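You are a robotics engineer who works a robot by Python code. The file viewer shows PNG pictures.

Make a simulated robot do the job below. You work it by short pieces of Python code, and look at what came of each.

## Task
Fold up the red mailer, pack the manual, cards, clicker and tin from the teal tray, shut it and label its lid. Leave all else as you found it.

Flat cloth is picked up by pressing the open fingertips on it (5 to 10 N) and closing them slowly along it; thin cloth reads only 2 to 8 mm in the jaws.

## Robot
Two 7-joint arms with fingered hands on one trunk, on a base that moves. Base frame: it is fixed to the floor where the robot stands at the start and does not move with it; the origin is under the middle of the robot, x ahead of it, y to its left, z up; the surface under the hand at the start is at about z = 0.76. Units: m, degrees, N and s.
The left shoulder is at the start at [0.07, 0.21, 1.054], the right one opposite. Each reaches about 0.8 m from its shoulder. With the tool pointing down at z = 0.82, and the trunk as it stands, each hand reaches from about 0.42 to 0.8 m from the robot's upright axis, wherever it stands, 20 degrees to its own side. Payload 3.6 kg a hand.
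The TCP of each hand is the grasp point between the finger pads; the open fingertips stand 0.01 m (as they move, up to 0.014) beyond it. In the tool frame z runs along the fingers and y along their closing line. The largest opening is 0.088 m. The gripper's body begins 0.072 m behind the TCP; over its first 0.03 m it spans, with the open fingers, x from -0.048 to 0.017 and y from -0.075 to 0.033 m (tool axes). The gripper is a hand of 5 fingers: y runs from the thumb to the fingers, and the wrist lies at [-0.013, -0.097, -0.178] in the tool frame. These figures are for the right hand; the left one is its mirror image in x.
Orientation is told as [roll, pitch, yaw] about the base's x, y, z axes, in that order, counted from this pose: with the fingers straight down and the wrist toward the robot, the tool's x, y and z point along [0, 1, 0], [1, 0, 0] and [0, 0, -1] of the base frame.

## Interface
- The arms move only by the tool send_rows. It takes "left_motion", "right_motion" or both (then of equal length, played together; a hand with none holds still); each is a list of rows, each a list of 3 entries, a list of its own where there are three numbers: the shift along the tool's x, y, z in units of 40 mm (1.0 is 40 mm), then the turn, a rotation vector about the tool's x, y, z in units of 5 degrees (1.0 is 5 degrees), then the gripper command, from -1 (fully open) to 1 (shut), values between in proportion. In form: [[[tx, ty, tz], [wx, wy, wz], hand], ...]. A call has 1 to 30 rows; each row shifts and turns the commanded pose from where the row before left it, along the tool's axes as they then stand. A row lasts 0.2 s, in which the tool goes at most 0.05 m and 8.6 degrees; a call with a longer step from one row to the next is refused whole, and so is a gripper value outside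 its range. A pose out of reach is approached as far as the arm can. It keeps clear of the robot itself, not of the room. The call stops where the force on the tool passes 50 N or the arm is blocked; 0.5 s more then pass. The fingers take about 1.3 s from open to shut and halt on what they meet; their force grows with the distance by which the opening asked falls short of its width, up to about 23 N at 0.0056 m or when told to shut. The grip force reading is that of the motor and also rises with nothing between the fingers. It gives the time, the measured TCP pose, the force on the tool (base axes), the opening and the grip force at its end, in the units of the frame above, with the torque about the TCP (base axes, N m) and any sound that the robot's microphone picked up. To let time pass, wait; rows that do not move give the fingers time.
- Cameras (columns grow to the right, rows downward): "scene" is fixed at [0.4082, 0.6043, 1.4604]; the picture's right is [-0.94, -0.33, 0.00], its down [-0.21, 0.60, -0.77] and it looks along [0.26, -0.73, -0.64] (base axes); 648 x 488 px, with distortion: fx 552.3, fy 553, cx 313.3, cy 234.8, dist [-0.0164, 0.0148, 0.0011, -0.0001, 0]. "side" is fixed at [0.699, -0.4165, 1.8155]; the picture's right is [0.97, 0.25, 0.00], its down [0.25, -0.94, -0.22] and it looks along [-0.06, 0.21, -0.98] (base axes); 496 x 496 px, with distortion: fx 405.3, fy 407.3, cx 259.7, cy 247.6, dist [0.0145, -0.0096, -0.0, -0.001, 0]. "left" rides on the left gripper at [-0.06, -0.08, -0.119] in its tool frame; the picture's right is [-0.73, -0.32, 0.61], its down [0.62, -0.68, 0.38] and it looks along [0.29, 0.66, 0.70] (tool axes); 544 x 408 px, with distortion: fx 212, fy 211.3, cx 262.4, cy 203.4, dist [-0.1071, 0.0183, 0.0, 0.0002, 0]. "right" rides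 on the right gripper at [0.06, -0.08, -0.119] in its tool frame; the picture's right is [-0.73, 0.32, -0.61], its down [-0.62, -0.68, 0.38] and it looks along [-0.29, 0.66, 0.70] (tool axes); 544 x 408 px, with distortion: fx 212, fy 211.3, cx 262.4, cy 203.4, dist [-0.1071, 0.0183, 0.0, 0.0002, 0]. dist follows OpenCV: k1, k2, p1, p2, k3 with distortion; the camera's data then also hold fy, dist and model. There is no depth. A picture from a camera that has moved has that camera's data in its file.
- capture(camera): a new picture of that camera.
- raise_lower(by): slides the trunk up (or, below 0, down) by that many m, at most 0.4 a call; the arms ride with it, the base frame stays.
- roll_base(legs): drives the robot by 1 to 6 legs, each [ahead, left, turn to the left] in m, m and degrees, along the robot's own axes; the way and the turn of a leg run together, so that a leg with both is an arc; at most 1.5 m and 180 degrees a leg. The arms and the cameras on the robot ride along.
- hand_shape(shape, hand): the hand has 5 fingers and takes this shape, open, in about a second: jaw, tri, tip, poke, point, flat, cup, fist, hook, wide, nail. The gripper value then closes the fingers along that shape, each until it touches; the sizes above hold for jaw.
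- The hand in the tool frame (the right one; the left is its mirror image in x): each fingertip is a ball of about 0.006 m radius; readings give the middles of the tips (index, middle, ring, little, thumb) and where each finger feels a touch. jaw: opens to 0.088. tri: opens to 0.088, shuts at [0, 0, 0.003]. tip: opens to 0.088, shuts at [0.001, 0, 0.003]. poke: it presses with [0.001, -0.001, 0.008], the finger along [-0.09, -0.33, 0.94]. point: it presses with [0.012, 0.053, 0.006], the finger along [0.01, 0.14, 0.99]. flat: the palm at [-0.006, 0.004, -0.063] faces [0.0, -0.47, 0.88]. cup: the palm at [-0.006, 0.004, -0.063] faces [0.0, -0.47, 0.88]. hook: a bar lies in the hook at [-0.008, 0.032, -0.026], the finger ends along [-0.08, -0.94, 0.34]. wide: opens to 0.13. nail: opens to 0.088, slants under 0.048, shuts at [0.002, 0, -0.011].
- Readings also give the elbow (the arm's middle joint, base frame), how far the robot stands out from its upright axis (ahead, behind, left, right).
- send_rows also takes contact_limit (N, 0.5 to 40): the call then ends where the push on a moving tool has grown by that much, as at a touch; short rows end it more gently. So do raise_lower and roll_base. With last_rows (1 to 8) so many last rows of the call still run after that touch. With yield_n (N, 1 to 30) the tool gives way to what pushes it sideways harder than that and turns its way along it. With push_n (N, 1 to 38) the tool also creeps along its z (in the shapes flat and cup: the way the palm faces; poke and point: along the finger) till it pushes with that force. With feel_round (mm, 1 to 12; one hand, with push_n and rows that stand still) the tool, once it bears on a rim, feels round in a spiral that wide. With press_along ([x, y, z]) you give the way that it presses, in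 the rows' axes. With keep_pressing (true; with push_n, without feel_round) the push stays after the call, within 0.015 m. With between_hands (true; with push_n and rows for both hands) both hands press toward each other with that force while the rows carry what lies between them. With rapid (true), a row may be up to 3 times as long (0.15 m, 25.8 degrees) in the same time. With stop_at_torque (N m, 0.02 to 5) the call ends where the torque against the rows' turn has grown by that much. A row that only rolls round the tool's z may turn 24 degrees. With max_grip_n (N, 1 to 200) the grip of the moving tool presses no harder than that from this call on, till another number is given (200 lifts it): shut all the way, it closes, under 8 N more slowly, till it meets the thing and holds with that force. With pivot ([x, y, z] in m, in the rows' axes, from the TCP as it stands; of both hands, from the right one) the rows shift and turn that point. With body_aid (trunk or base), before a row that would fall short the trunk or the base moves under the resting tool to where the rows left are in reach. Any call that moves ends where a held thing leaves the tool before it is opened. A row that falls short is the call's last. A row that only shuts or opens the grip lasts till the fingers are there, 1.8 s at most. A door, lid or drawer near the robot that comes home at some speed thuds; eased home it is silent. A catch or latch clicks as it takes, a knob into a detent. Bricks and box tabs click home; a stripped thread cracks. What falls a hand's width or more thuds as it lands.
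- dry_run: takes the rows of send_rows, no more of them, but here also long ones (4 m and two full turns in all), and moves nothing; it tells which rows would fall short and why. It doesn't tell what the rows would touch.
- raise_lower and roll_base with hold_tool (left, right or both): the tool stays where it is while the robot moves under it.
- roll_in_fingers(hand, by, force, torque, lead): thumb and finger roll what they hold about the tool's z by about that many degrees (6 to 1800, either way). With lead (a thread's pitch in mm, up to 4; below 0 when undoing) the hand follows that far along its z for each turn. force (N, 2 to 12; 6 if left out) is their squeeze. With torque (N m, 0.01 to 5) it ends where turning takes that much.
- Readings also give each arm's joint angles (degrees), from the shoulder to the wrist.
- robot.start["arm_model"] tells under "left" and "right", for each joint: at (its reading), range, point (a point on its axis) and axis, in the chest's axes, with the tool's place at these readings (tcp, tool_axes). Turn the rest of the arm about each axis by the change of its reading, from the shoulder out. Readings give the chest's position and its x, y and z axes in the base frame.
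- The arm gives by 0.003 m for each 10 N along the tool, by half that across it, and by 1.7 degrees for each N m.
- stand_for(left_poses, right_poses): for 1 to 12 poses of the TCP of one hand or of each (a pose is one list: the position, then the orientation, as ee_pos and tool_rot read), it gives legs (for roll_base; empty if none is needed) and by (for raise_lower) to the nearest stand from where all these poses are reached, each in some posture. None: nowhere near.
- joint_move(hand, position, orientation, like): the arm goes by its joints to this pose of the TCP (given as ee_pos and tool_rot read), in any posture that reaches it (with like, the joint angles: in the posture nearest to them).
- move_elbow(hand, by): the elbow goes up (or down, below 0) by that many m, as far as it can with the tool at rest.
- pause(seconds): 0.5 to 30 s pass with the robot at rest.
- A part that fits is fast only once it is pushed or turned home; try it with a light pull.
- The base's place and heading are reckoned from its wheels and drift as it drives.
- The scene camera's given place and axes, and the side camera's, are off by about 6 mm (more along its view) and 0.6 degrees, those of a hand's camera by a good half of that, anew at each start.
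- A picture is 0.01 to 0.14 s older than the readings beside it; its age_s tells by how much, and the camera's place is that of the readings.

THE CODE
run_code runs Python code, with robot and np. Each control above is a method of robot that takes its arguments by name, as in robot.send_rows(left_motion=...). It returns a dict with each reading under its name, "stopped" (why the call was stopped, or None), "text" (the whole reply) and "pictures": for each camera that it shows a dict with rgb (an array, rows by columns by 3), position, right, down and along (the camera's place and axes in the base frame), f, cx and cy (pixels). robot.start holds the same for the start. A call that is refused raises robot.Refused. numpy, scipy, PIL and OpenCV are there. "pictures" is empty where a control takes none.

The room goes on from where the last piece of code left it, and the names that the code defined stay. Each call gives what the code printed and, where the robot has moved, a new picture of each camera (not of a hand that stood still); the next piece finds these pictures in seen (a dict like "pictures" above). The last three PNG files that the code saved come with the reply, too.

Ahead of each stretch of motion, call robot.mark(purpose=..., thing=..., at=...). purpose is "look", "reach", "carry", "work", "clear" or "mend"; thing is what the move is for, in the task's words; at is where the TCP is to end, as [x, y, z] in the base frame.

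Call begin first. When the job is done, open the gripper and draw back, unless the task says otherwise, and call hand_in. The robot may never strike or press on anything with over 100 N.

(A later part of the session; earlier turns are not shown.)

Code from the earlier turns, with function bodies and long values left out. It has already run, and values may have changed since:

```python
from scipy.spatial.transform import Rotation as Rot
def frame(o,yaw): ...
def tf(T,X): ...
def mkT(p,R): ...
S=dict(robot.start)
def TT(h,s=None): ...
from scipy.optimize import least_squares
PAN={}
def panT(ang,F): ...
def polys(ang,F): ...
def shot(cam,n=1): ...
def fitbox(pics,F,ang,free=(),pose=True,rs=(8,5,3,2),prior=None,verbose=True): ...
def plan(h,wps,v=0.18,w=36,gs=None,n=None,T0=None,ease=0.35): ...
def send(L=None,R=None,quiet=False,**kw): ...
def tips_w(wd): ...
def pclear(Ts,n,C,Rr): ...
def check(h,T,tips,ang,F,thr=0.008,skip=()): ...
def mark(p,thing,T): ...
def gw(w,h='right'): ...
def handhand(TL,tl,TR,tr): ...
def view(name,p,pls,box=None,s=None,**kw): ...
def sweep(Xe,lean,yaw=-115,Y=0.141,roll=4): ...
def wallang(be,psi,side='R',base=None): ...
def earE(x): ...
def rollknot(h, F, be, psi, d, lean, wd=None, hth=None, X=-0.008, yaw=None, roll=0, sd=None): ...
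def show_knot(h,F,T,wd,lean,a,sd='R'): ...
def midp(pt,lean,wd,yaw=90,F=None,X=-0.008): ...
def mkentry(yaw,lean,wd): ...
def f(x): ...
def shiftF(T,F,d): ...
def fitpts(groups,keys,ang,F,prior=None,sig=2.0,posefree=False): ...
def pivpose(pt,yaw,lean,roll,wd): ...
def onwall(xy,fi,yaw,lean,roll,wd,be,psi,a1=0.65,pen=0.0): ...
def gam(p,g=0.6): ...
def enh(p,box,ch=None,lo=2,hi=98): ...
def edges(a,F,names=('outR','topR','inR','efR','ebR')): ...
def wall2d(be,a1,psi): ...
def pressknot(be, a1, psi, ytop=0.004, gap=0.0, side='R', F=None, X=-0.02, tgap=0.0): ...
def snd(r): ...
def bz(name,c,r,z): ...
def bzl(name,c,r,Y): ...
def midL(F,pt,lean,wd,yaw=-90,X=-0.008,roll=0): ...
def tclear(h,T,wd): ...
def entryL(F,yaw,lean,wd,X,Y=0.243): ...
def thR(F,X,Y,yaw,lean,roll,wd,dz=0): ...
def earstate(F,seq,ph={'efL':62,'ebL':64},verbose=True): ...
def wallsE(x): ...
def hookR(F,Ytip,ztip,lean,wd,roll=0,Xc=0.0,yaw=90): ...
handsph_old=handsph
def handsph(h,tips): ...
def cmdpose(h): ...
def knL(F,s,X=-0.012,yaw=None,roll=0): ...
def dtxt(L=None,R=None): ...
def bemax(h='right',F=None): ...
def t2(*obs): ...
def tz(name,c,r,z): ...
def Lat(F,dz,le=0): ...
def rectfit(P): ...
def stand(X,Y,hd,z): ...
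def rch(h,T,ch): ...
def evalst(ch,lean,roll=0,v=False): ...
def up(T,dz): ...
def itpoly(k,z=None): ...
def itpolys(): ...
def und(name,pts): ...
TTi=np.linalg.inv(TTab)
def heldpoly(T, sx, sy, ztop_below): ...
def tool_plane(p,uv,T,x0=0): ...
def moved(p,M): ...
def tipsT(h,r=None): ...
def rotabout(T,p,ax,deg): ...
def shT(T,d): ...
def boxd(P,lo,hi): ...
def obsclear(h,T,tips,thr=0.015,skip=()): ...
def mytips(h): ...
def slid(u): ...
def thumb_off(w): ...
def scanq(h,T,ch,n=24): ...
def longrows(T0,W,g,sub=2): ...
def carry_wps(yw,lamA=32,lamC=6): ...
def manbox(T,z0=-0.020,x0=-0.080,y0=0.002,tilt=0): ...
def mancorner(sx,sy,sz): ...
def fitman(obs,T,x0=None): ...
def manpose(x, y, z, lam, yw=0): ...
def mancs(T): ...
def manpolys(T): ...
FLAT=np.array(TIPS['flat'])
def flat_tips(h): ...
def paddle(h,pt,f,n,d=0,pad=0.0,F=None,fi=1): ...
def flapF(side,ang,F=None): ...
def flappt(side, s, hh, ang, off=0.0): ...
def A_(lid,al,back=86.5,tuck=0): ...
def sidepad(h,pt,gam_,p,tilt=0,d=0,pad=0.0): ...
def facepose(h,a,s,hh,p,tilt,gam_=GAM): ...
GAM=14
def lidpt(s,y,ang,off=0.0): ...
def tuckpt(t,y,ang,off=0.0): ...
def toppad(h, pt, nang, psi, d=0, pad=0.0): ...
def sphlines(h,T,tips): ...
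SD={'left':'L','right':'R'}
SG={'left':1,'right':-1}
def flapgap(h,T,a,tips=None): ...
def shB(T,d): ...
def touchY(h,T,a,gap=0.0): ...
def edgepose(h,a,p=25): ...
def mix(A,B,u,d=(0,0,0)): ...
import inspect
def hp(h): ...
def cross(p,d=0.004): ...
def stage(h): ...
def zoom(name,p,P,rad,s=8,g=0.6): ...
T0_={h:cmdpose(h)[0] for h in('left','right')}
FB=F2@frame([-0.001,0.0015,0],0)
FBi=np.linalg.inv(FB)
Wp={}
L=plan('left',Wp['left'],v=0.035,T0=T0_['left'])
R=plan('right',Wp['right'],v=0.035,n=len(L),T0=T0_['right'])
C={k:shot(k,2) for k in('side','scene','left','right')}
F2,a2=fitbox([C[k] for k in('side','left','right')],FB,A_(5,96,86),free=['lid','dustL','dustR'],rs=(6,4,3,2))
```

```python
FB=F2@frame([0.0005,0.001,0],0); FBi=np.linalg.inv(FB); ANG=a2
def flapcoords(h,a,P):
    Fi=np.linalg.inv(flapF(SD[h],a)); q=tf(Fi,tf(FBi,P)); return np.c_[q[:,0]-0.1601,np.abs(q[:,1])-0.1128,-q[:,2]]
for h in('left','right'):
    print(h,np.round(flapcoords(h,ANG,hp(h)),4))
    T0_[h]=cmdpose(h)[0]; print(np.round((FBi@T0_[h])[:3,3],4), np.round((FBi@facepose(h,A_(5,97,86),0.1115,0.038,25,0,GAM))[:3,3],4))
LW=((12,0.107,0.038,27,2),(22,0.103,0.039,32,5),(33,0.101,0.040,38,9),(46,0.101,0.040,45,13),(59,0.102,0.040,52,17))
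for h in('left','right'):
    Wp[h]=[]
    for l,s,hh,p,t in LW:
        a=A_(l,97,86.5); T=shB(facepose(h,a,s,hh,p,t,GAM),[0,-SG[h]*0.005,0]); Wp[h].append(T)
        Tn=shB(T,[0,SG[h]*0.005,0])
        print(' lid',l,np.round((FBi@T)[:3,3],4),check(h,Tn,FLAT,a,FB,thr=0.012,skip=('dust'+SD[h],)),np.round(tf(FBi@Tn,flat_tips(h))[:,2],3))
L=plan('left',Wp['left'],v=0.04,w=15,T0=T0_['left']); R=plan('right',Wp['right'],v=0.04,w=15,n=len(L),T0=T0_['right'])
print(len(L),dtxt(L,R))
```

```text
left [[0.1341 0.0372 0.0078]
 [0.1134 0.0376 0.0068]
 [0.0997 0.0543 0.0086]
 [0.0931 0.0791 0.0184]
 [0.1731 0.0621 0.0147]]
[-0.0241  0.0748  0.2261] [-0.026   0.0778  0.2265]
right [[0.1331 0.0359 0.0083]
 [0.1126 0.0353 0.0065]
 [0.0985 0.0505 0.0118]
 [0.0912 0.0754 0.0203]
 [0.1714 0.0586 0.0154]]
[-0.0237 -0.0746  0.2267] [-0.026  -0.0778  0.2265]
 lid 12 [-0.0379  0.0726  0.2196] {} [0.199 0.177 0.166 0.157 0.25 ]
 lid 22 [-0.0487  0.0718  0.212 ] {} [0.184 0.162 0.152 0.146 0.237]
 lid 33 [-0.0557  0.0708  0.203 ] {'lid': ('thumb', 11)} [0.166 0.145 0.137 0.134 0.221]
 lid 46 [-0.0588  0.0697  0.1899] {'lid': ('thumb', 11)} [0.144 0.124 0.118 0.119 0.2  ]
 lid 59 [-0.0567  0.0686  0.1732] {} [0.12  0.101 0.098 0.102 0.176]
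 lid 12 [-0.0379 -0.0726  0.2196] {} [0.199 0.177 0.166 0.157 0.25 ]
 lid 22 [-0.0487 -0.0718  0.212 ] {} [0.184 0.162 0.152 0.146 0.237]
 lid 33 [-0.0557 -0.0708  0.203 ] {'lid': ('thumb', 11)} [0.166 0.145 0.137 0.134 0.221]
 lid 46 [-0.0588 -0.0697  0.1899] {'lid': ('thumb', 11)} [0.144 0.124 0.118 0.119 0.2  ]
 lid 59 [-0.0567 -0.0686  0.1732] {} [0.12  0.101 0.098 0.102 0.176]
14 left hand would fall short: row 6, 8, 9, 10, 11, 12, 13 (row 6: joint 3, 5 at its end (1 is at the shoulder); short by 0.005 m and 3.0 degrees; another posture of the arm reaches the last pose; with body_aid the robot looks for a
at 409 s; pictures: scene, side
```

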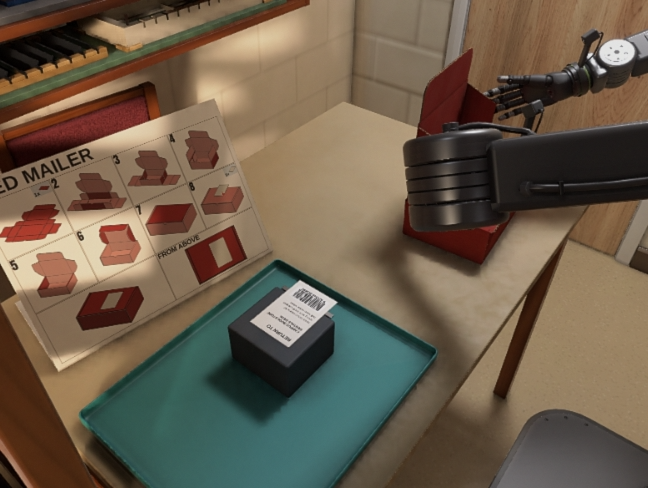

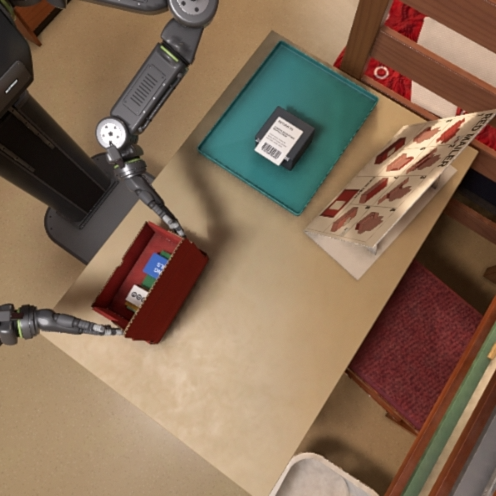

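```python
def lidpath(h,gs,ts,ps=(27,32,38,45,52),sq=0.005):
    W=[]
    for (l,s,hh,_,_),g,t,p in zip(LW,gs,ts,ps):
        a=A_(l,97,86.5); W.append(shB(facepose(h,a,s,hh,p,t,g),[0,-SG[h]*sq,0]))
    return W
for gs,ts,ps in [((16,19,21,22,23),(2,5,9,13,17),(27,32,38,45,52)),((14,14,14,14,14),(0,0,1,2,3),(27,32,38,45,52)),((15,17,18,19,20),(1,3,5,8,10),(27,32,38,45,52)),((16,19,22,25,27),(2,5,9,13,17),(27,32,38,45,52)),((15,17,18,19,20),(2,5,9,13,17),(29,37,45,53,60)),((15,17,18,19,20),(2,5,9,13,17),(26,29,33,39,46))]:
    W=lidpath('left',gs,ts,ps); L=plan('left',W,v=0.04,w=15,T0=T0_['left'])
    print(gs,ts,ps,dtxt(L,None)[:170])
    a=A_(59,97,86.5); Tn=shB(W[-1],[0,0.005,0]); print('   ',check('left',Tn,FLAT,a,FB,thr=0.014,skip=('dustL',)),np.round(flapcoords('left',a,tf(Tn,flat_tips('left')))[:,2],4))
```

```text
(16, 19, 21, 22, 23) (2, 5, 9, 13, 17) (27, 32, 38, 45, 52) left hand would fall short: row 13 (row 13: joint 3, 5 at its end (1 is at the shoulder); short by 0.005 m and 2.0 degrees; another posture of the arm reaches the last po
    {'lid': ('index', 12), 'outL': ('ring', 13), 'topL': ('ring', 13), 'inL': ('ring', 13)} [0.0095 0.0085 0.0141 0.0226 0.0108]
(14, 14, 14, 14, 14) (0, 0, 1, 2, 3) (27, 32, 38, 45, 52) left hand would fall short: row 5, 6, 7, 8, 9, 10, 11, 12 (row 5: joint 3, 5 at its end (1 is at the shoulder); short by 0.007 m and 2.0 degrees; another posture of the a
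    {'lid': ('index', 9), 'outL': ('ring', 13), 'topL': ('ring', 12), 'inL': ('ring', 13)} [ 0.0064  0.0085  0.0153  0.0242 -0.0001]
(15, 17, 18, 19, 20) (1, 3, 5, 8, 10) (27, 32, 38, 45, 52) left hand would fall short: row 8, 10, 11 (row 8: joint 3, 5 at its end (1 is at the shoulder); short by 0.003 m and 2.0 degrees; another posture of the arm reaches the l
    {'lid': ('index', 11), 'outL': ('ring', 13), 'topL': ('ring', 12), 'inL': ('ring', 13)} [0.0077 0.0085 0.0152 0.0246 0.0051]
(16, 19, 22, 25, 27) (2, 5, 9, 13, 17) (27, 32, 38, 45, 52) every row is in reach
    {'lid': ('index', 12), 'outL': ('ring', 13), 'topL': ('ring', 13), 'inL': ('ring', 13)} [0.0088 0.0085 0.0154 0.0257 0.0098]
(15, 17, 18, 19, 20) (2, 5, 9, 13, 17) (29, 37, 45, 53, 60) left hand would fall short: row 13 (row 13: joint 3, 5 at its end (1 is at the shoulder); short by 0.006 m and 3.0 degrees; another posture of the arm reaches the last po
    {'lid': ('index', 10)} [0.0091 0.0085 0.013  0.0194 0.0076]
(15, 17, 18, 19, 20) (2, 5, 9, 13, 17) (26, 29, 33, 39, 46) every row is in reach
    {'lid': ('index', 14), 'outL': ('ring', 11), 'topL': ('ring', 11), 'inL': ('ring', 11)} [0.0108 0.0085 0.0132 0.0206 0.0147]
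at 409 s; pictures: scene, side
```

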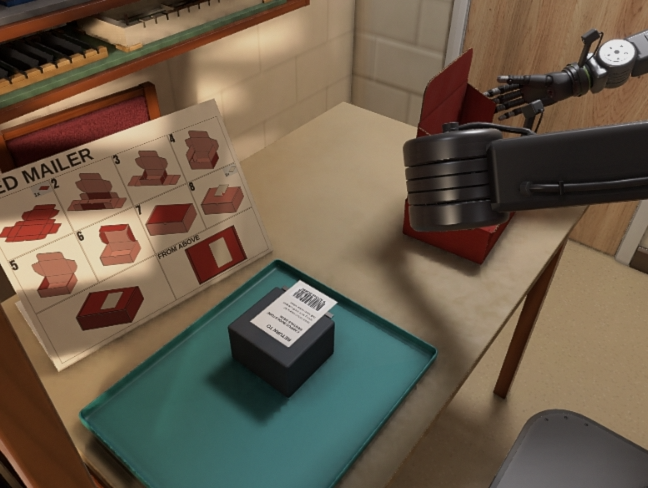

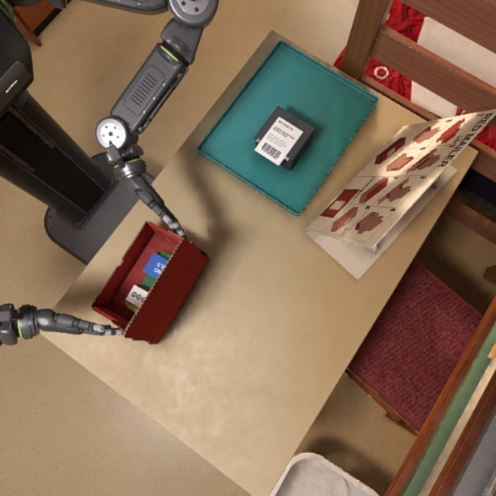

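```python
gs,ts,ps=(16,19,22,24,25),(2,5,9,13,17),(26,30,35,41,48)
Wp={h:lidpath(h,gs,ts,ps) for h in('left','right')}
L=plan('left',Wp['left'],v=0.04,w=15,T0=T0_['left']); R=plan('right',Wp['right'],v=0.04,w=15,n=len(L),T0=T0_['right']); ok=dtxt(L,R); print(ok)
L=plan('left',Wp['left'][:3],v=0.04,w=15,T0=T0_['left']); R=plan('right',Wp['right'][:3],v=0.04,w=15,n=len(L),T0=T0_['right']); ok2=dtxt(L,R); print(len(L),ok2)
assert ok.startswith('every') and ok2.startswith('every')
mark('work','lid of the red mailer',Wp['left'][2])
r=send(L,R,contact_limit=15)
C={k:shot(k,2) for k in('side','scene','left','right')}
F2,a2=fitbox([C[k] for k in('side','left','right')],FB,A_(29,95,86),free=['lid','dustL','dustR'],rs=(10,6,4,3,2))
print(np.round(FBi@F2,4))
view('a',C['side'],polys(a2,F2)); view('b',C['left'],polys(a2,F2)); view('c',C['right'],polys(a2,F2))
```

```text
every row is in reach
8 every row is in reach
t 411.8 stopped None
   left_ee_pos: [0.3655, -0.2619, 0.9635]
   left_tool_rot: [-79.4, 34.5, -3.7]
   left_force: [-0.4, -0.4, -0.2]
   left_torque: [0.02, 0.06, 0.03]
   left_width: 0.0001
   left_grasp_force: 0.0
   left_joint angles: [75.0, 40.6, -118.5, 129.5, 164.2, 48.1, 27.2]
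   right_ee_pos: [0.3233, -0.4167, 0.9634]
   right_tool_rot: [79.2, 34.6, -27.4]
   right_force: [0.5, -0.9, -0.6]
   right_torque: [0.02, 0.02, 0.03]
   right_width: 0.0001
   right_grasp_force: 0.1
   right_joint angles: [27.7, 80.3, -61.8, 118.6, 135.9, -12.8, 36.3]
   left joints allow a turn about the tool's z of: [360.0, 0.0]
   right joints allow a turn about the tool's z of: [0.0, 0.0]
   stops so far: 1, the hardest at 53 N
fit n [208, 119, 98] mad 0.64 pos [ 0.4084 -0.3559  0.7625] yaw -15.65 {'front': 87.2, 'back': 86.0, 'lid': 26.8, 'dustR': 143.4, 'ebR': 90.0, 'efR': 90.0, 'efL': 90.0, 'ebL': 90.0, 'outR': 88.4, 'topR': 90.0, 'inR': 90.0, 'outL': 89.0, 'topL': 90.0, 'inL': 90.0, 'dustL': 119.6, 'tuck': 0.0}
[[ 1.      0.002   0.      0.0022]
 [-0.002   1.      0.      0.0011]
 [ 0.      0.      1.      0.    ]
 [ 0.      0.      0.      1.    ]]
at 412 s; pictures: scene, right, left, side, a.png, b.png, c.png
```

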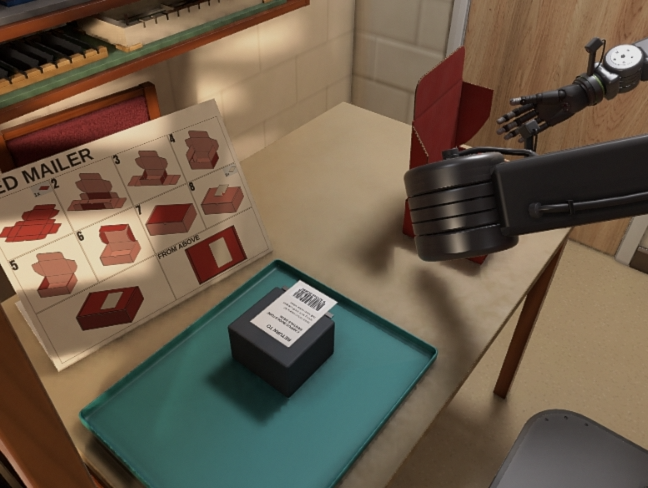

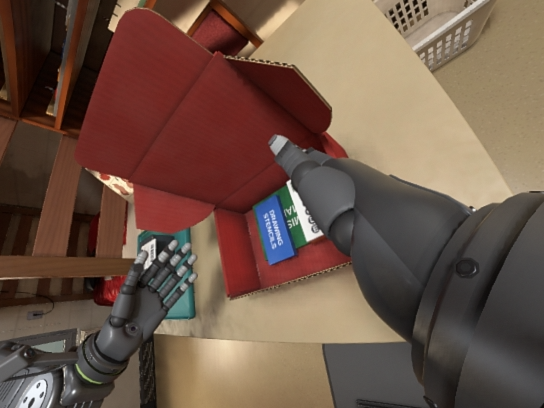

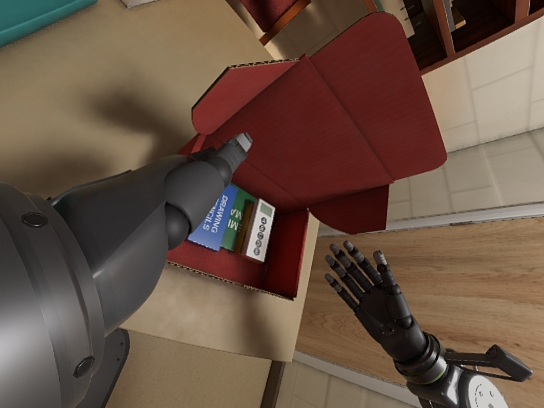

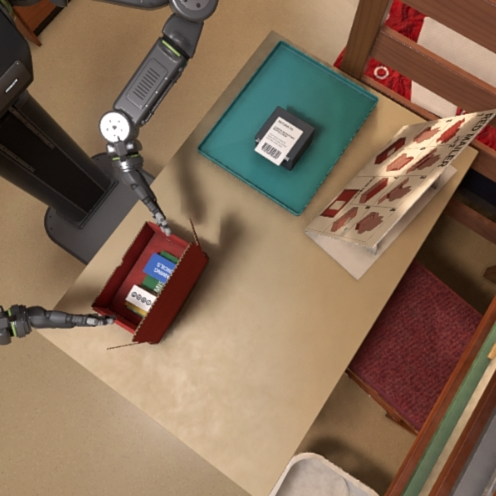

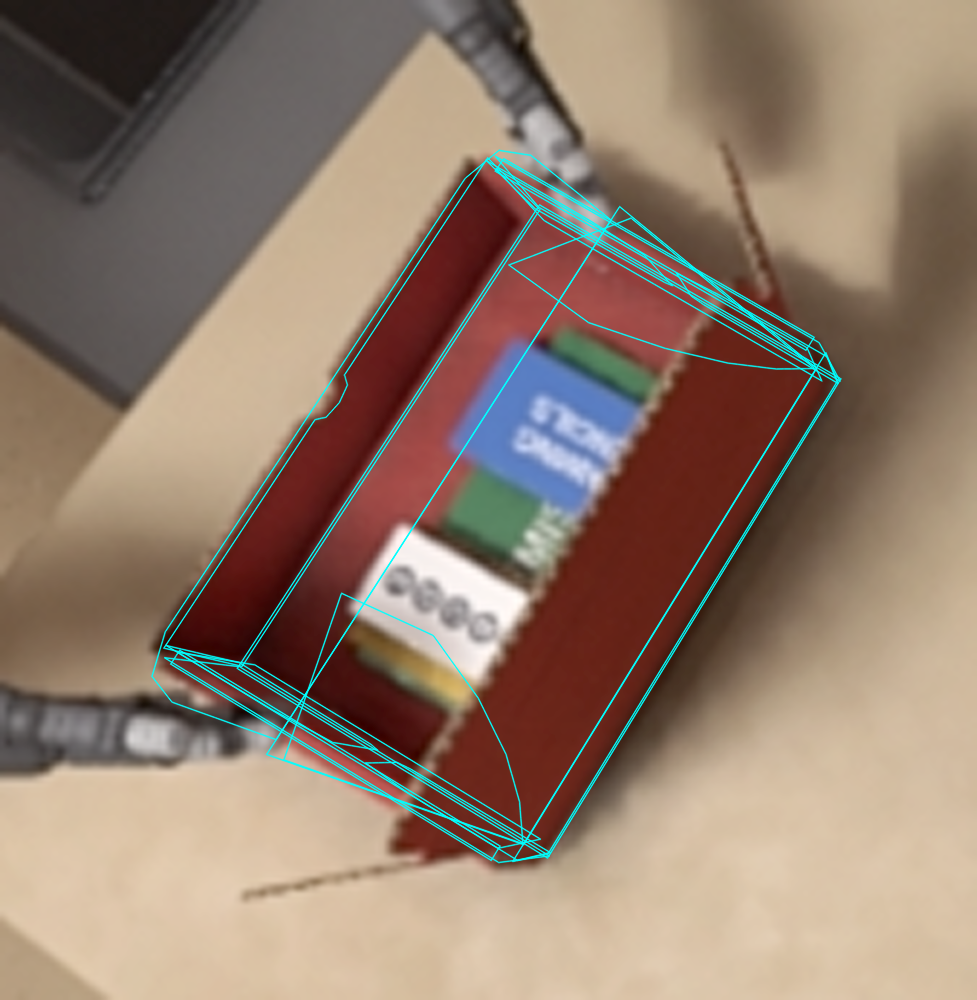

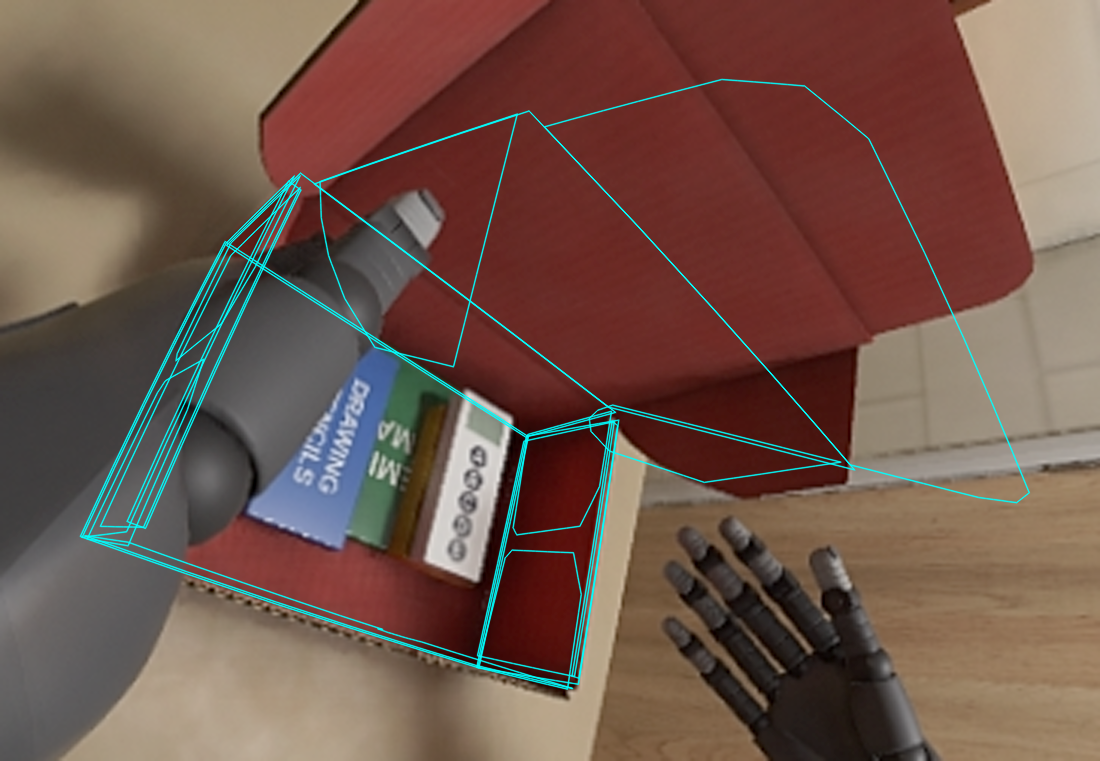

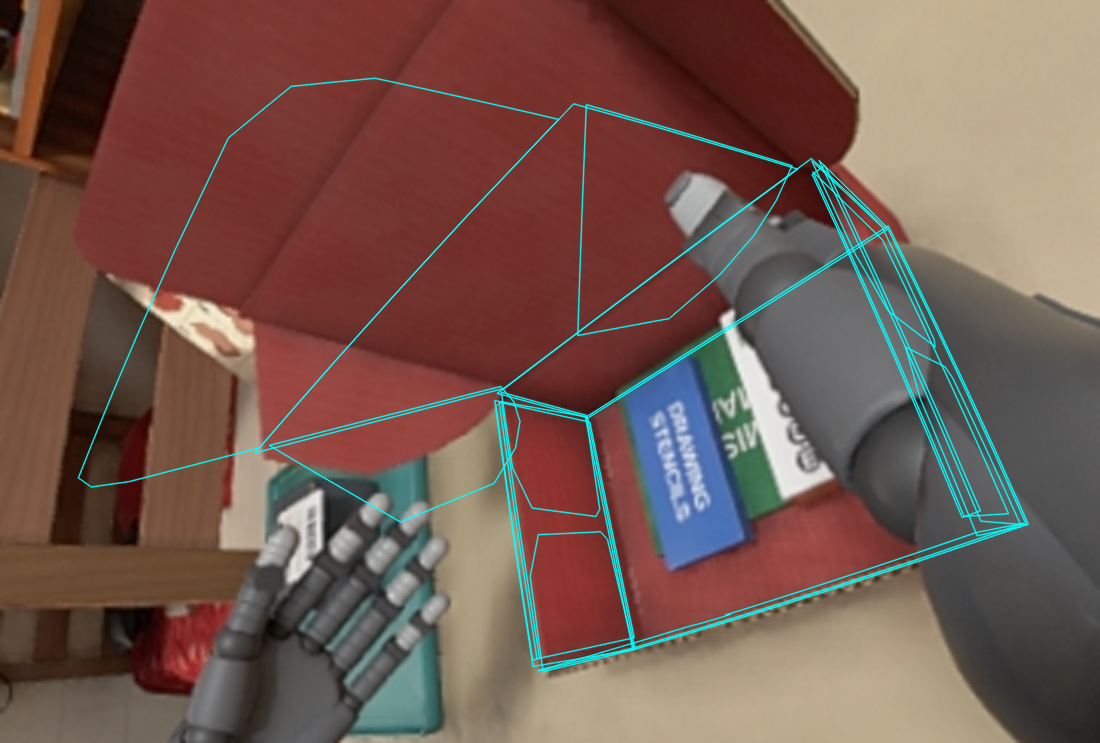

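```python
C={k:shot(k,3) for k in('side','scene','left','right')}
F2,a2=fitbox([C[k] for k in('side','scene','left','right')],FB,A_(0,48,86),free=['lid','dustL','dustR'],rs=(6,4,3,2))
print(np.round(FBi@F2,4))
view('a',C['side'],polys(a2,F2)); view('b',C['left'],polys(a2,F2)); view('c',C['right'],polys(a2,F2))
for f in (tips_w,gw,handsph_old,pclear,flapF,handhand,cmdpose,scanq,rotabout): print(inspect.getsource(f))
print({n:np.round(PAN[n]['hp'],4) for n in ('back','lid','tuck','dustL')}); print(np.round(PAN['tuck']['poly'],4)); print(np.round(PAN['lid']['poly'],4))
```

```text
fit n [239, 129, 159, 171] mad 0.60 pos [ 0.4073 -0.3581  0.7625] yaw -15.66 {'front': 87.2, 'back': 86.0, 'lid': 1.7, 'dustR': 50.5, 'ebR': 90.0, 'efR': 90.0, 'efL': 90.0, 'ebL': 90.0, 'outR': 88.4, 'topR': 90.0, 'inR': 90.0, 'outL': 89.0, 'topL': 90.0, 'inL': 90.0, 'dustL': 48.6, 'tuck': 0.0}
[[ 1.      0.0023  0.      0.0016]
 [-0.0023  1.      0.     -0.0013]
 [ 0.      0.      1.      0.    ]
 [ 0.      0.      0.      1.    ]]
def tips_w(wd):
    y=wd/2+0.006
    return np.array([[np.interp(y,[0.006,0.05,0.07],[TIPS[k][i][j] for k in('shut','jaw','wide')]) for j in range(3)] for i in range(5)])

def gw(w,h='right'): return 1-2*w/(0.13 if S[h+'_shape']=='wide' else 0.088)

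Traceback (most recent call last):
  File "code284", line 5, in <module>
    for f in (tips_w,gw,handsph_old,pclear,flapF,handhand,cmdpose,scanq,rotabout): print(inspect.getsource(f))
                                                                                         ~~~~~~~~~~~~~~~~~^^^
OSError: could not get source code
at 412 s; pictures: a.png, b.png, c.png
```

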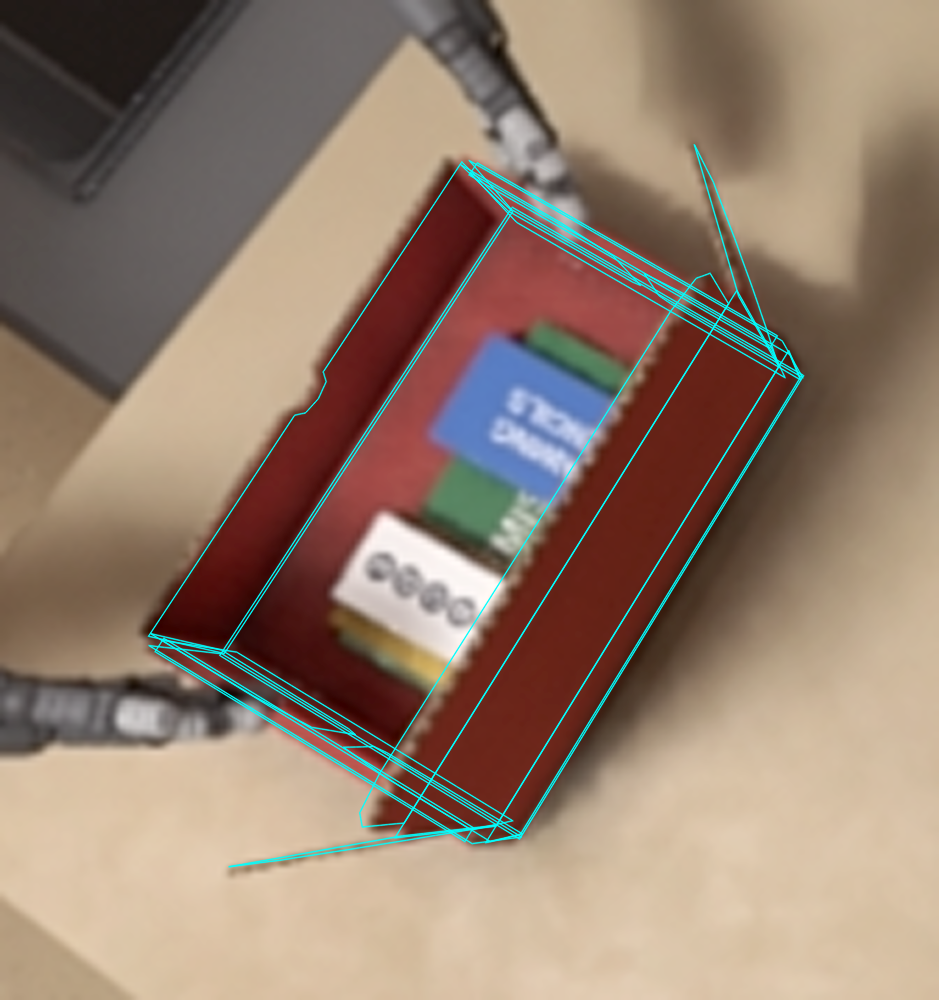

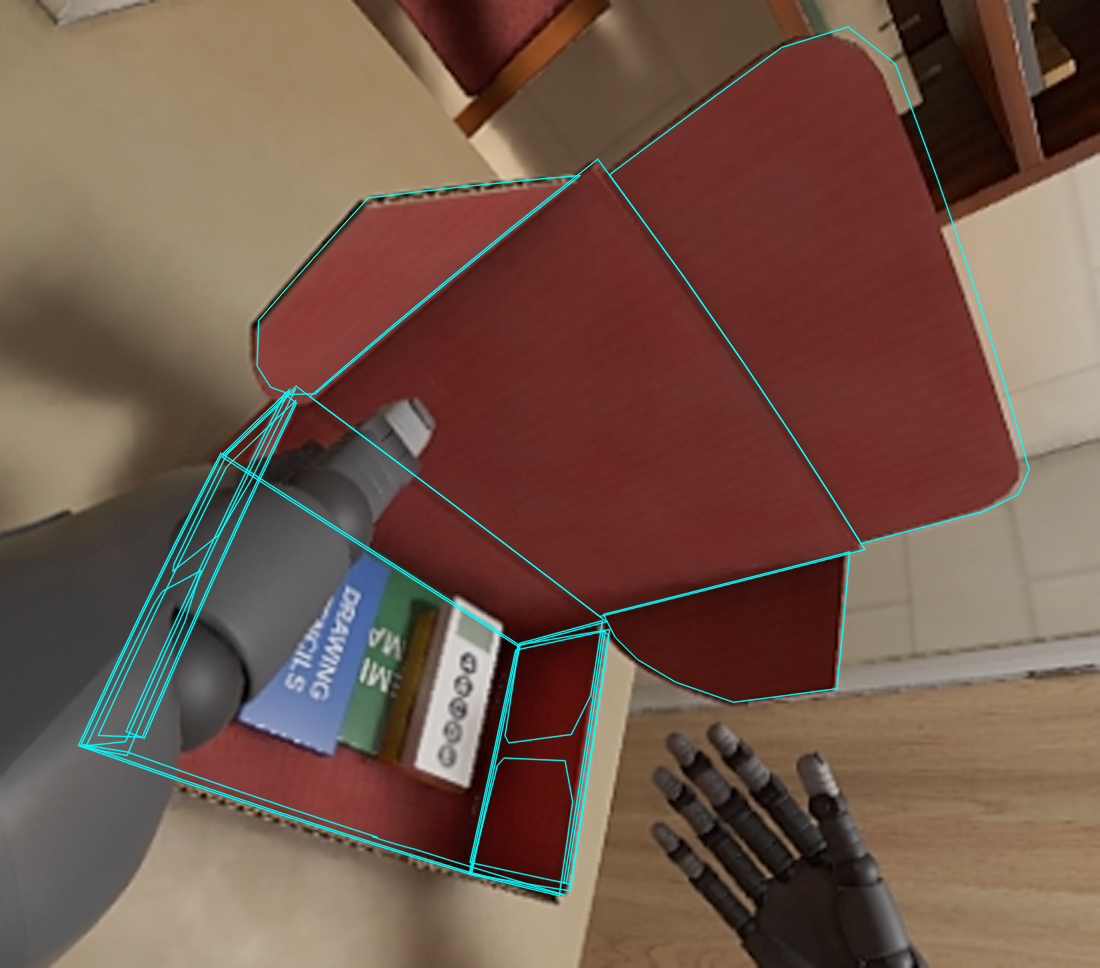

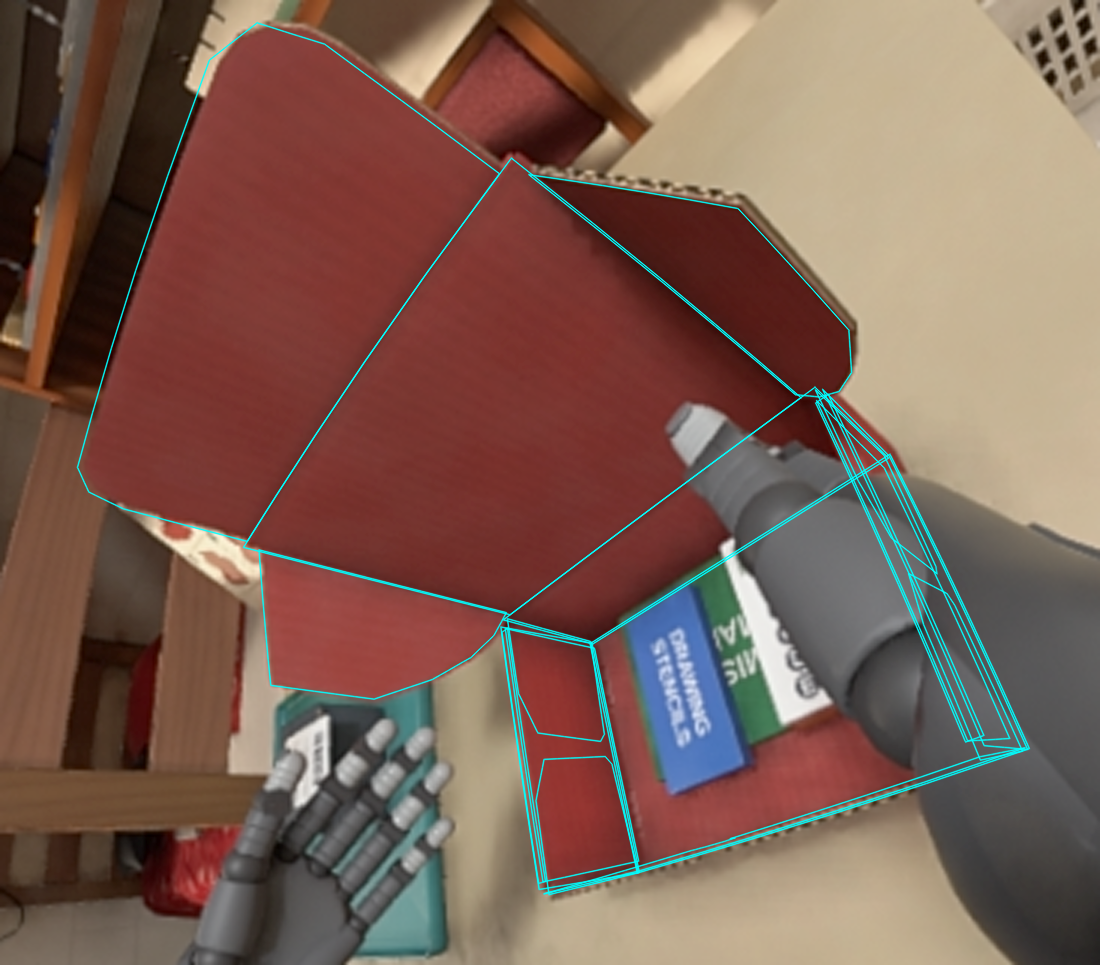

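```python
FB=F2@frame([-0.001,0.0008,0],0); FBi=np.linalg.inv(FB); ANG=a2; ANG['lid']=1.2
print({n:np.round(PAN[n]['hp'],4) for n in ('back','lid','tuck','dustL')}); print(np.round(PAN['tuck']['poly'],4)); print(np.round(PAN['lid']['poly'],4))
Cs,Rs,Ns=handsph('right',tips_w(0.06))
for n in dict.fromkeys(Ns): 
    i=np.where(Ns==n)[0]; print(n,len(i),np.round(Cs[i[0]],3),np.round(Cs[i[-1]],3),np.round(Rs[i[[0,-1]]],4))
print(np.round(tips_w(0.06),4))
```

```text
{'back': array([ 0.0818,  0.    , -0.001 ]), 'lid': array([ 0.1601,  0.    , -0.001 ]), 'tuck': array([ 0.3195,  0.    , -0.001 ]), 'dustL': array([ 0.    ,  0.1128, -0.001 ])}
[[ 0.3195  0.107   0.    ]
 [ 0.3195 -0.107   0.    ]
 [ 0.372  -0.107   0.    ]
 [ 0.386  -0.1015  0.    ]
 [ 0.392  -0.087   0.    ]
 [ 0.392   0.087   0.    ]
 [ 0.386   0.1015  0.    ]
 [ 0.372   0.107   0.    ]]
[[ 0.1601  0.1128  0.    ]
 [ 0.1601 -0.1128  0.    ]
 [ 0.3195 -0.1128  0.    ]
 [ 0.3195  0.1128  0.    ]]
indexP 7 [ 0.009  0.024 -0.064] [ 0.007  0.042 -0.032] [0.008  0.0075]
index 8 [ 0.007  0.042 -0.032] [0.005 0.035 0.002] [0.007  0.0062]
middleP 7 [-0.009  0.028 -0.064] [-0.009  0.051 -0.032] [0.008  0.0075]
middle 8 [-0.009  0.051 -0.032] [-0.009  0.036  0.003] [0.007  0.0062]
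ringP 7 [-0.025  0.024 -0.065] [-0.024  0.045 -0.034] [0.008  0.0075]
ring 8 [-0.024  0.045 -0.034] [-0.023  0.036  0.   ] [0.007  0.0062]
littleP 7 [-0.04   0.016 -0.066] [-0.038  0.036 -0.043] [0.008  0.0075]
little 8 [-0.038  0.036 -0.043] [-0.036  0.035 -0.014] [0.007  0.0062]
palm 66 [ 0.007  0.024 -0.071] [-0.032 -0.027 -0.101] [0.011 0.013]
thumbP 8 [ 0.004 -0.022 -0.078] [ 0.002 -0.032 -0.041] [0.011 0.009]
thumb 10 [ 0.002 -0.032 -0.041] [ 0.    -0.036  0.002] [0.0078 0.0063]
ring0 12 [ 0.009 -0.048 -0.113] [ 0.006 -0.057 -0.106] [0.013 0.013]
wrist 3 [-0.013 -0.072 -0.145] [-0.013 -0.097 -0.178] [0.034 0.048]
cam 3 [ 0.064 -0.088 -0.127] [ 0.04  -0.075 -0.13 ] [0.02  0.008]
[[ 0.005   0.0353  0.0023]
 [-0.009   0.036   0.003 ]
 [-0.023   0.036   0.    ]
 [-0.036   0.0353 -0.0141]
 [ 0.     -0.0363  0.0016]]
at 412 s; pictures: none, as the robot has not moved
```

```python
def jt(h,w): 
    t=tips_w(w); return t*[-1,1,1] if h=='left' else t
def cornerR(h,tau,dl,rho):
    sg=SG[h]; t=np.radians(tau); y=np.array([1.,0,0]); z=np.array([0,-sg*np.cos(t),-np.sin(t)])
    R=np.c_[np.cross(y,z),y,z]
    return FB[:3,:3]@Rot.from_euler('y',-rho,degrees=True).as_matrix()@Rot.from_euler('z',-sg*dl,degrees=True).as_matrix()@R
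def lidcoords(a,P):
    q=tf(np.linalg.inv(panT(a,FB)['lid']),P); return np.c_[q[:,0]-0.1601,q[:,1],-q[:,2]]
def tuckcoords(a,P):
    q=tf(np.linalg.inv(panT(a,FB)['tuck']),P); return np.c_[q[:,0]-0.3195,q[:,1],-q[:,2]]
def cornerpose(h,a,s,tau,dl,rho,w,gl=0.0085):
    R=cornerR(h,tau,dl,rho); tp=jt(h,w)
    def res(p):
        P=tf(mkT(p,R),tp); f=flapcoords(h,a,P[4:])[0]; l=lidcoords(a,P[:3])
        return [f[0]-s,f[2]-0.0085,l[:2,2].min()-gl]
    so=least_squares(res,tf(FB,lidpt(0.12,SG[h]*0.11,a))); return mkT(so.x,R)
print(S['chest position'],S['chest axes'])
CH=mkT(np.array(S['chest position']),np.array(S['chest axes']).T)
for tau,dl,w in((45,20,0.05),(35,20,0.05),(55,25,0.05),(45,25,0.055)):
  print('tau',tau,dl,w)
  for h in('left','right'):
    for l,s,rho in((3,0.124,10),(30,0.113,30),(59,0.110,50)):
        a=A_(l,103,86.5,50); T=cornerpose(h,a,s,tau,dl,rho,w); P=tf(T,jt(h,w))
        if h=='right':
            print('  ',l,'thumb',np.round(flapcoords(h,a,P[4:])[0],3),'fing',np.round(lidcoords(a,P[:4]),3).tolist())
            print('     ',check(h,T,tips_w(w),a,FB,thr=0.012))
        print('     ',h,l,scanq(h,T,CH,12))
```

```text
[-0.0058, -0.0965, 1.2302] [[0.9393, -0.3432, -0.0021], [0.3432, 0.9393, 0.0008], [0.0017, -0.0015, 1.0]]
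tau 45 20 0.05
      left 3 [(41.3, [49.0, 37.0, -63.0, 101.0, -123.0, 34.0, -130.0])]
      left 30 [(32.0, [58.0, 45.0, -94.0, 112.0, -22.0, -25.0, 118.0])]
      left 59 [(37.4, [31.0, 41.0, -78.0, 107.0, 109.0, 26.0, -50.0])]
   3 thumb [0.124 0.047 0.008] fing [[0.137, -0.085, 0.009], [0.128, -0.093, 0.014], [0.121, -0.105, 0.02], [0.122, -0.122, 0.026]]
      {'lid': ('index', 0), 'tuck': ('index', 8), 'dustR': ('thumb', 0)}
      right 3 [(32.2, [87.0, 57.0, -115.0, 84.0, -11.0, 31.0, 134.0])]
   30 thumb [0.113 0.049 0.009] fing [[0.12, -0.084, 0.009], [0.11, -0.093, 0.013], [0.102, -0.104, 0.017], [0.103, -0.122, 0.024]]
      {'lid': ('index', 0), 'tuck': ('indexP', 11), 'dustR': ('thumb', 0)}
      right 30 [(47.3, [63.0, 68.0, -97.0, 97.0, 11.0, 23.0, 86.0])]
   59 thumb [0.11  0.049 0.008] fing [[0.108, -0.084, 0.009], [0.097, -0.093, 0.011], [0.089, -0.104, 0.015], [0.089, -0.122, 0.021]]
      {'lid': ('index', 0), 'dustR': ('thumb', 0)}
      right 59 [(44.0, [39.0, 66.0, -83.0, 92.0, 34.0, 37.0, 39.0])]
tau 35 20 0.05
      left 3 [(45.4, [71.0, 42.0, -97.0, 97.0, -103.0, 6.0, -127.0])]
      left 30 [(37.5, [63.0, 45.0, -101.0, 106.0, 125.0, 18.0, -20.0])]
      left 59 [(42.8, [33.0, 42.0, -78.0, 101.0, 80.0, 20.0, -13.0])]
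   3 thumb [0.124 0.047 0.008] fing [[0.138, -0.085, 0.009], [0.127, -0.092, 0.014], [0.118, -0.102, 0.019], [0.116, -0.119, 0.026]]
      {'lid': ('index', 0), 'tuck': ('index', 10), 'dustR': ('thumb', 0)}
      right 3 [(39.0, [79.0, 55.0, -107.0, 76.0, -5.0, 42.0, 132.0])]
   30 thumb [0.113 0.049 0.009] fing [[0.12, -0.085, 0.009], [0.109, -0.092, 0.012], [0.099, -0.102, 0.017], [0.097, -0.119, 0.023]]
      {'lid': ('index', 0), 'dustR': ('thumb', 0)}
      right 30 [(45.0, [56.0, 64.0, -88.0, 88.0, 4.0, 36.0, 97.0])]
   59 thumb [0.11  0.049 0.008] fing [[0.108, -0.085, 0.008], [0.096, -0.092, 0.01], [0.086, -0.102, 0.013], [0.083, -0.119, 0.019]]
      {'lid': ('index', 0), 'dustR': ('thumb', 0)}
      right 59 [(34.1, [41.0, 62.0, -83.0, 83.0, 22.0, 47.0, 57.0])]
tau 55 25 0.05
      left 3 [(38.1, [65.0, 38.0, -81.0, 101.0, -126.0, 34.0, -122.0])]
      left 30 [(29.2, [65.0, 42.0, -99.0, 115.0, -9.0, -35.0, 103.0])]
      left 59 [(33.0, [37.0, 41.0, -85.0, 111.0, 128.0, 36.0, -74.0])]
   3 thumb [0.124 0.045 0.009] fing [[0.136, -0.08, 0.009], [0.129, -0.09, 0.015], [0.124, -0.102, 0.022], [0.129, -0.118, 0.028]]
      {'lid': ('index', 0), 'tuck': ('index', 7), 'dustR': ('thumb', 0)}
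      right 3 [(26.8, [41.0, 50.0, -41.0, 87.0, 98.0, -54.0, -10.0])]
   30 thumb [0.113 0.046 0.009] fing [[0.119, -0.08, 0.008], [0.111, -0.089, 0.014], [0.105, -0.101, 0.02], [0.109, -0.118, 0.027]]
      {'lid': ('index', 0), 'tuck': ('indexP', 8), 'dustR': ('thumb', 0)}
      right 30 [(41.1, [72.0, 69.0, -105.0, 103.0, 10.0, 13.0, 81.0])]
   59 thumb [0.11  0.046 0.009] fing [[0.107, -0.08, 0.008], [0.098, -0.089, 0.013], [0.092, -0.101, 0.018], [0.095, -0.118, 0.026]]
      {'lid': ('index', 0), 'dustR': ('thumb', 0)}
      right 59 [(43.6, [39.0, 68.0, -83.0, 100.0, 46.0, 27.0, 18.0])]
tau 45 25 0.055
      left 3 [(46.2, [76.0, 40.0, -99.0, 98.0, -113.0, 15.0, -121.0])]
      left 30 [(33.5, [62.0, 44.0, -97.0, 111.0, -16.0, -21.0, 114.0])]
      left 59 [(37.0, [37.0, 42.0, -83.0, 107.0, 116.0, 24.0, -55.0])]
   3 thumb [0.124 0.049 0.008] fing [[0.138, -0.077, 0.009], [0.128, -0.086, 0.015], [0.122, -0.096, 0.021], [0.124, -0.114, 0.029]]
      {'lid': ('index', 0), 'tuck': ('index', 8), 'dustR': ('thumb', 0)}
      right 3 [(35.0, [86.0, 55.0, -112.0, 80.0, -15.0, 37.0, 135.0])]
   30 thumb [0.113 0.051 0.008] fing [[0.12, -0.077, 0.008], [0.11, -0.085, 0.014], [0.102, -0.096, 0.019], [0.103, -0.113, 0.027]]
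      {'lid': ('index', 0), 'tuck': ('indexP', 9), 'dustR': ('thumb', 0)}
      right 30 [(48.8, [65.0, 67.0, -97.0, 95.0, 1.0, 25.0, 94.0])]
   59 thumb [0.11  0.051 0.009] fing [[0.107, -0.077, 0.009], [0.097, -0.085, 0.012], [0.088, -0.096, 0.016], [0.088, -0.113, 0.024]]
      {'lid': ('index', 0), 'dustR': ('thumb', 0)}
      right 59 [(46.2, [42.0, 66.0, -85.0, 93.0, 28.0, 35.0, 43.0])]
at 412 s; pictures: none, as the robot has not moved
```

```python
def tuckpose(a,t,y,tau,dl,rho,w=0.088,gap=0.0,h='right'):
    R=cornerR(h,tau,dl,rho); tp=jt(h,w)
    def res(p):
        l=tuckcoords(a,tf(mkT(p,R),tp)[:3]); return [l[1,0]-t,l[1,1]-y,l[:,2].min()-0.0085-gap]
    return mkT(least_squares(res,tf(FB,tuckpt(t,y,a))).x,R)
def AA(lid,al,tuck,back=86.0): return A_(lid,al,back,tuck)
g_,p_=np.radians([22,2]); f=np.array([np.cos(p_)*np.cos(g_),-np.cos(p_)*np.sin(g_),-np.sin(p_)])
def propL(roll,s=0.108,y=0.05,lid=6):
    n0=np.array([-np.sin(g_),-np.cos(g_),0]); n=n0*np.cos(np.radians(roll))+np.array([0,0,-1])*np.sin(np.radians(roll))
    return paddle('left',lidpt(s,y,AA(lid,49,0),-0.006),f,n)
for roll in(60,75,90):
    T=propL(roll); print(roll,[check('left',T,FLAT,AA(6,49,g),FB,thr=0.014) for g in(80,103)],scanq('left',T,CH,8))
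Tprop=propL(80)
TK=[(1.2,0,0.008,5),(6,0,0,8),(6,20,0,18),(6,45,0,32),(6,70,0,46),(6,90,0,57),(6,104,0,64)]
WT=[tuckpose(AA(l,50,g),0.052,-0.068,50,15,rho,gap=gp) for l,g,gp,rho in TK]
for (l,g,gp,rho),T in zip(TK,WT):
    a=AA(l,50,g); print(g,np.round((FBi@T)[:3,3],3),np.round(tuckcoords(a,tf(T,jt('right',0.088))[:4]),3).tolist(),check('right',T,tips_w(0.088),a,FB,thr=0.012),handhand(Tprop,FLAT,T,tips_w(0.088)))
for h in('left','right'): print(np.round(FBi@TT(h),3))
print(np.round(FBi@Tprop,3))
```

```text
60 [{'lid': ('middle', 0)}, {'lid': ('middle', 0), 'tuck': ('thumb', -3)}] []
75 [{'lid': ('middle', 0)}, {'lid': ('middle', 0), 'tuck': ('palm', 1)}] []
90 [{'lid': ('middle', 0)}, {'lid': ('middle', 0), 'tuck': ('palm', 1)}] [(2.5, [25.0, 20.0, -63.0, 112.0, 162.0, 65.0, -123.0])]
0 [ 0.068 -0.076  0.291] [[0.061, -0.059, 0.017], [0.052, -0.068, 0.021], [0.046, -0.08, 0.026], [0.05, -0.1, 0.028]] {'tuck': ('index', 7)} (129, 'thumb', 'thumb')
0 [ 0.042 -0.076  0.29 ] [[0.061, -0.059, 0.008], [0.052, -0.068, 0.013], [0.046, -0.08, 0.017], [0.05, -0.1, 0.02]] {'tuck': ('index', -1)} (126, 'thumb', 'thumb')
20 [ 0.022 -0.076  0.281] [[0.062, -0.059, 0.009], [0.052, -0.068, 0.011], [0.045, -0.08, 0.014], [0.049, -0.1, 0.018]] {'tuck': ('index', 0)} (119, 'thumb', 'thumb')
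45 [ 0.003 -0.076  0.259] [[0.062, -0.059, 0.009], [0.052, -0.068, 0.009], [0.045, -0.08, 0.011], [0.048, -0.1, 0.015]] {'tuck': ('index', 0)} (110, 'thumb', 'thumb')
70 [-0.006 -0.076  0.23 ] [[0.062, -0.059, 0.01], [0.052, -0.068, 0.009], [0.045, -0.08, 0.009], [0.047, -0.1, 0.013]] {'tuck': ('middle', 0)} (93, 'thumb', 'index')
90 [-0.004 -0.076  0.206] [[0.062, -0.059, 0.012], [0.052, -0.068, 0.01], [0.045, -0.08, 0.009], [0.046, -0.1, 0.013]] {'tuck': ('ring', 0)} (81, 'thumb', 'index')
104 [ 0.    -0.076  0.19 ] [[0.062, -0.059, 0.014], [0.052, -0.068, 0.011], [0.045, -0.08, 0.008], [0.046, -0.1, 0.014]] {'tuck': ('ring', 0)} (74, 'thumb', 'index')
[[-0.583  0.806  0.102 -0.065]
 [ 0.065  0.171 -0.983  0.081]
 [-0.81  -0.566 -0.152  0.201]
 [ 0.     0.     0.     1.   ]]
[[ 0.584  0.806  0.096 -0.064]
 [ 0.07  -0.167  0.983 -0.08 ]
 [ 0.809 -0.568 -0.154  0.201]
 [ 0.     0.     0.     1.   ]]
[[ 0.363  0.863  0.351  0.001]
 [ 0.915 -0.26  -0.307  0.061]
 [-0.174  0.433 -0.885  0.135]
 [ 0.     0.     0.     1.   ]]
at 412 s; pictures: none, as the robot has not moved
```

```python
def propL(g,p,roll,s,y,lid=6):
    g_,p_=np.radians([g,p]); f=np.array([np.cos(p_)*np.cos(g_),-np.cos(p_)*np.sin(g_),-np.sin(p_)])
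    n0=np.array([-np.sin(g_),-np.cos(g_),0]); dn=np.cross(n0,f); dn*=-np.sign(dn[2]); n=n0*np.cos(np.radians(roll))+dn*np.sin(np.radians(roll))
    T=paddle('left',lidpt(s,y,AA(lid,49,0),-0.006),f,n); a=AA(lid,49,0)
    d=(lidcoords(a,tf(T,flat_tips('left')))[:,2]).max()+0.006
    return shB(T,[-d,0,0])
res=[]
for g in(25,35,45):
  for p in(0,10,20):
    for roll in(60,80,100):
        best_=None
        for s in np.arange(0.125,0.06,-0.005):
            T=propL(g,p,roll,s,0.03); c=check('left',T,FLAT,AA(6,49,100),FB,thr=0.005,skip=('lid',))
            if not c: best_=s; break
        if best_: print(g,p,roll,round(best_,3),scanq('left',T,CH,8))
```

```text
25 0 60 0.105 [(2.3, [49.0, 28.0, -90.0, 109.0, 162.0, 50.0, -67.0])]
25 0 80 0.105 [(0.6, [35.0, 24.0, -75.0, 109.0, 163.0, 58.0, -103.0])]
25 0 100 0.1 [(8.2, [25.0, 17.0, -66.0, 108.0, 156.0, 63.0, -129.0])]
25 10 60 0.085 []
25 10 80 0.09 []
25 10 100 0.085 [(5.8, [7.0, -1.0, -40.0, 108.0, -20.0, -64.0, 15.0])]
25 20 60 0.07 []
25 20 80 0.075 [(4.4, [77.0, 20.0, -111.0, 109.0, -160.0, 61.0, -78.0])]
25 20 100 0.065 [(8.1, [86.0, 12.0, -122.0, 106.0, -156.0, 67.0, -84.0])]
35 0 60 0.1 [(36.4, [30.0, 29.0, -66.0, 108.0, -0.0, -32.0, 76.0])]
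35 0 80 0.105 []
35 0 100 0.1 [(0.0, [-0.0, -1.0, -30.0, 110.0, -6.0, -45.0, -6.0])]
35 10 60 0.085 [(2.4, [24.0, 23.0, -53.0, 109.0, -162.0, 46.0, -128.0])]
35 10 80 0.09 []
35 10 100 0.085 [(7.0, [5.0, -0.0, -32.0, 111.0, -5.0, -60.0, -4.0])]
35 20 60 0.065 [(10.3, [38.0, 27.0, -66.0, 107.0, -154.0, 52.0, -116.0])]
35 20 80 0.07 [(5.6, [64.0, 28.0, -96.0, 109.0, -158.0, 54.0, -103.0])]
35 20 100 0.065 [(4.7, [9.0, -3.0, -32.0, 108.0, -4.0, -72.0, -5.0])]
45 0 60 0.1 [(39.2, [51.0, 37.0, -88.0, 105.0, -5.0, -19.0, 96.0])]
45 0 80 0.105 [(35.6, [43.0, 35.0, -78.0, 108.0, 1.0, -32.0, 65.0])]
45 0 100 0.105 [(11.3, [2.0, 1.0, -25.0, 110.0, 15.0, -47.0, -24.0])]
45 10 60 0.085 [(19.6, [35.0, 32.0, -63.0, 106.0, -144.0, 36.0, -134.0])]
45 10 80 0.09 [(5.9, [38.0, 32.0, -67.0, 109.0, -158.0, 44.0, -137.0])]
45 10 100 0.085 [(14.4, [6.0, 2.0, -27.0, 110.0, 11.0, -59.0, -19.0])]
45 20 60 0.065 [(26.1, [45.0, 32.0, -71.0, 104.0, -138.0, 43.0, -129.0])]
45 20 80 0.07 [(15.6, [51.0, 31.0, -78.0, 107.0, -148.0, 50.0, -132.0])]
45 20 100 0.065 [(9.5, [11.0, 2.0, -30.0, 109.0, 9.0, -71.0, -15.0])]
at 412 s; pictures: none, as the robot has not moved
```

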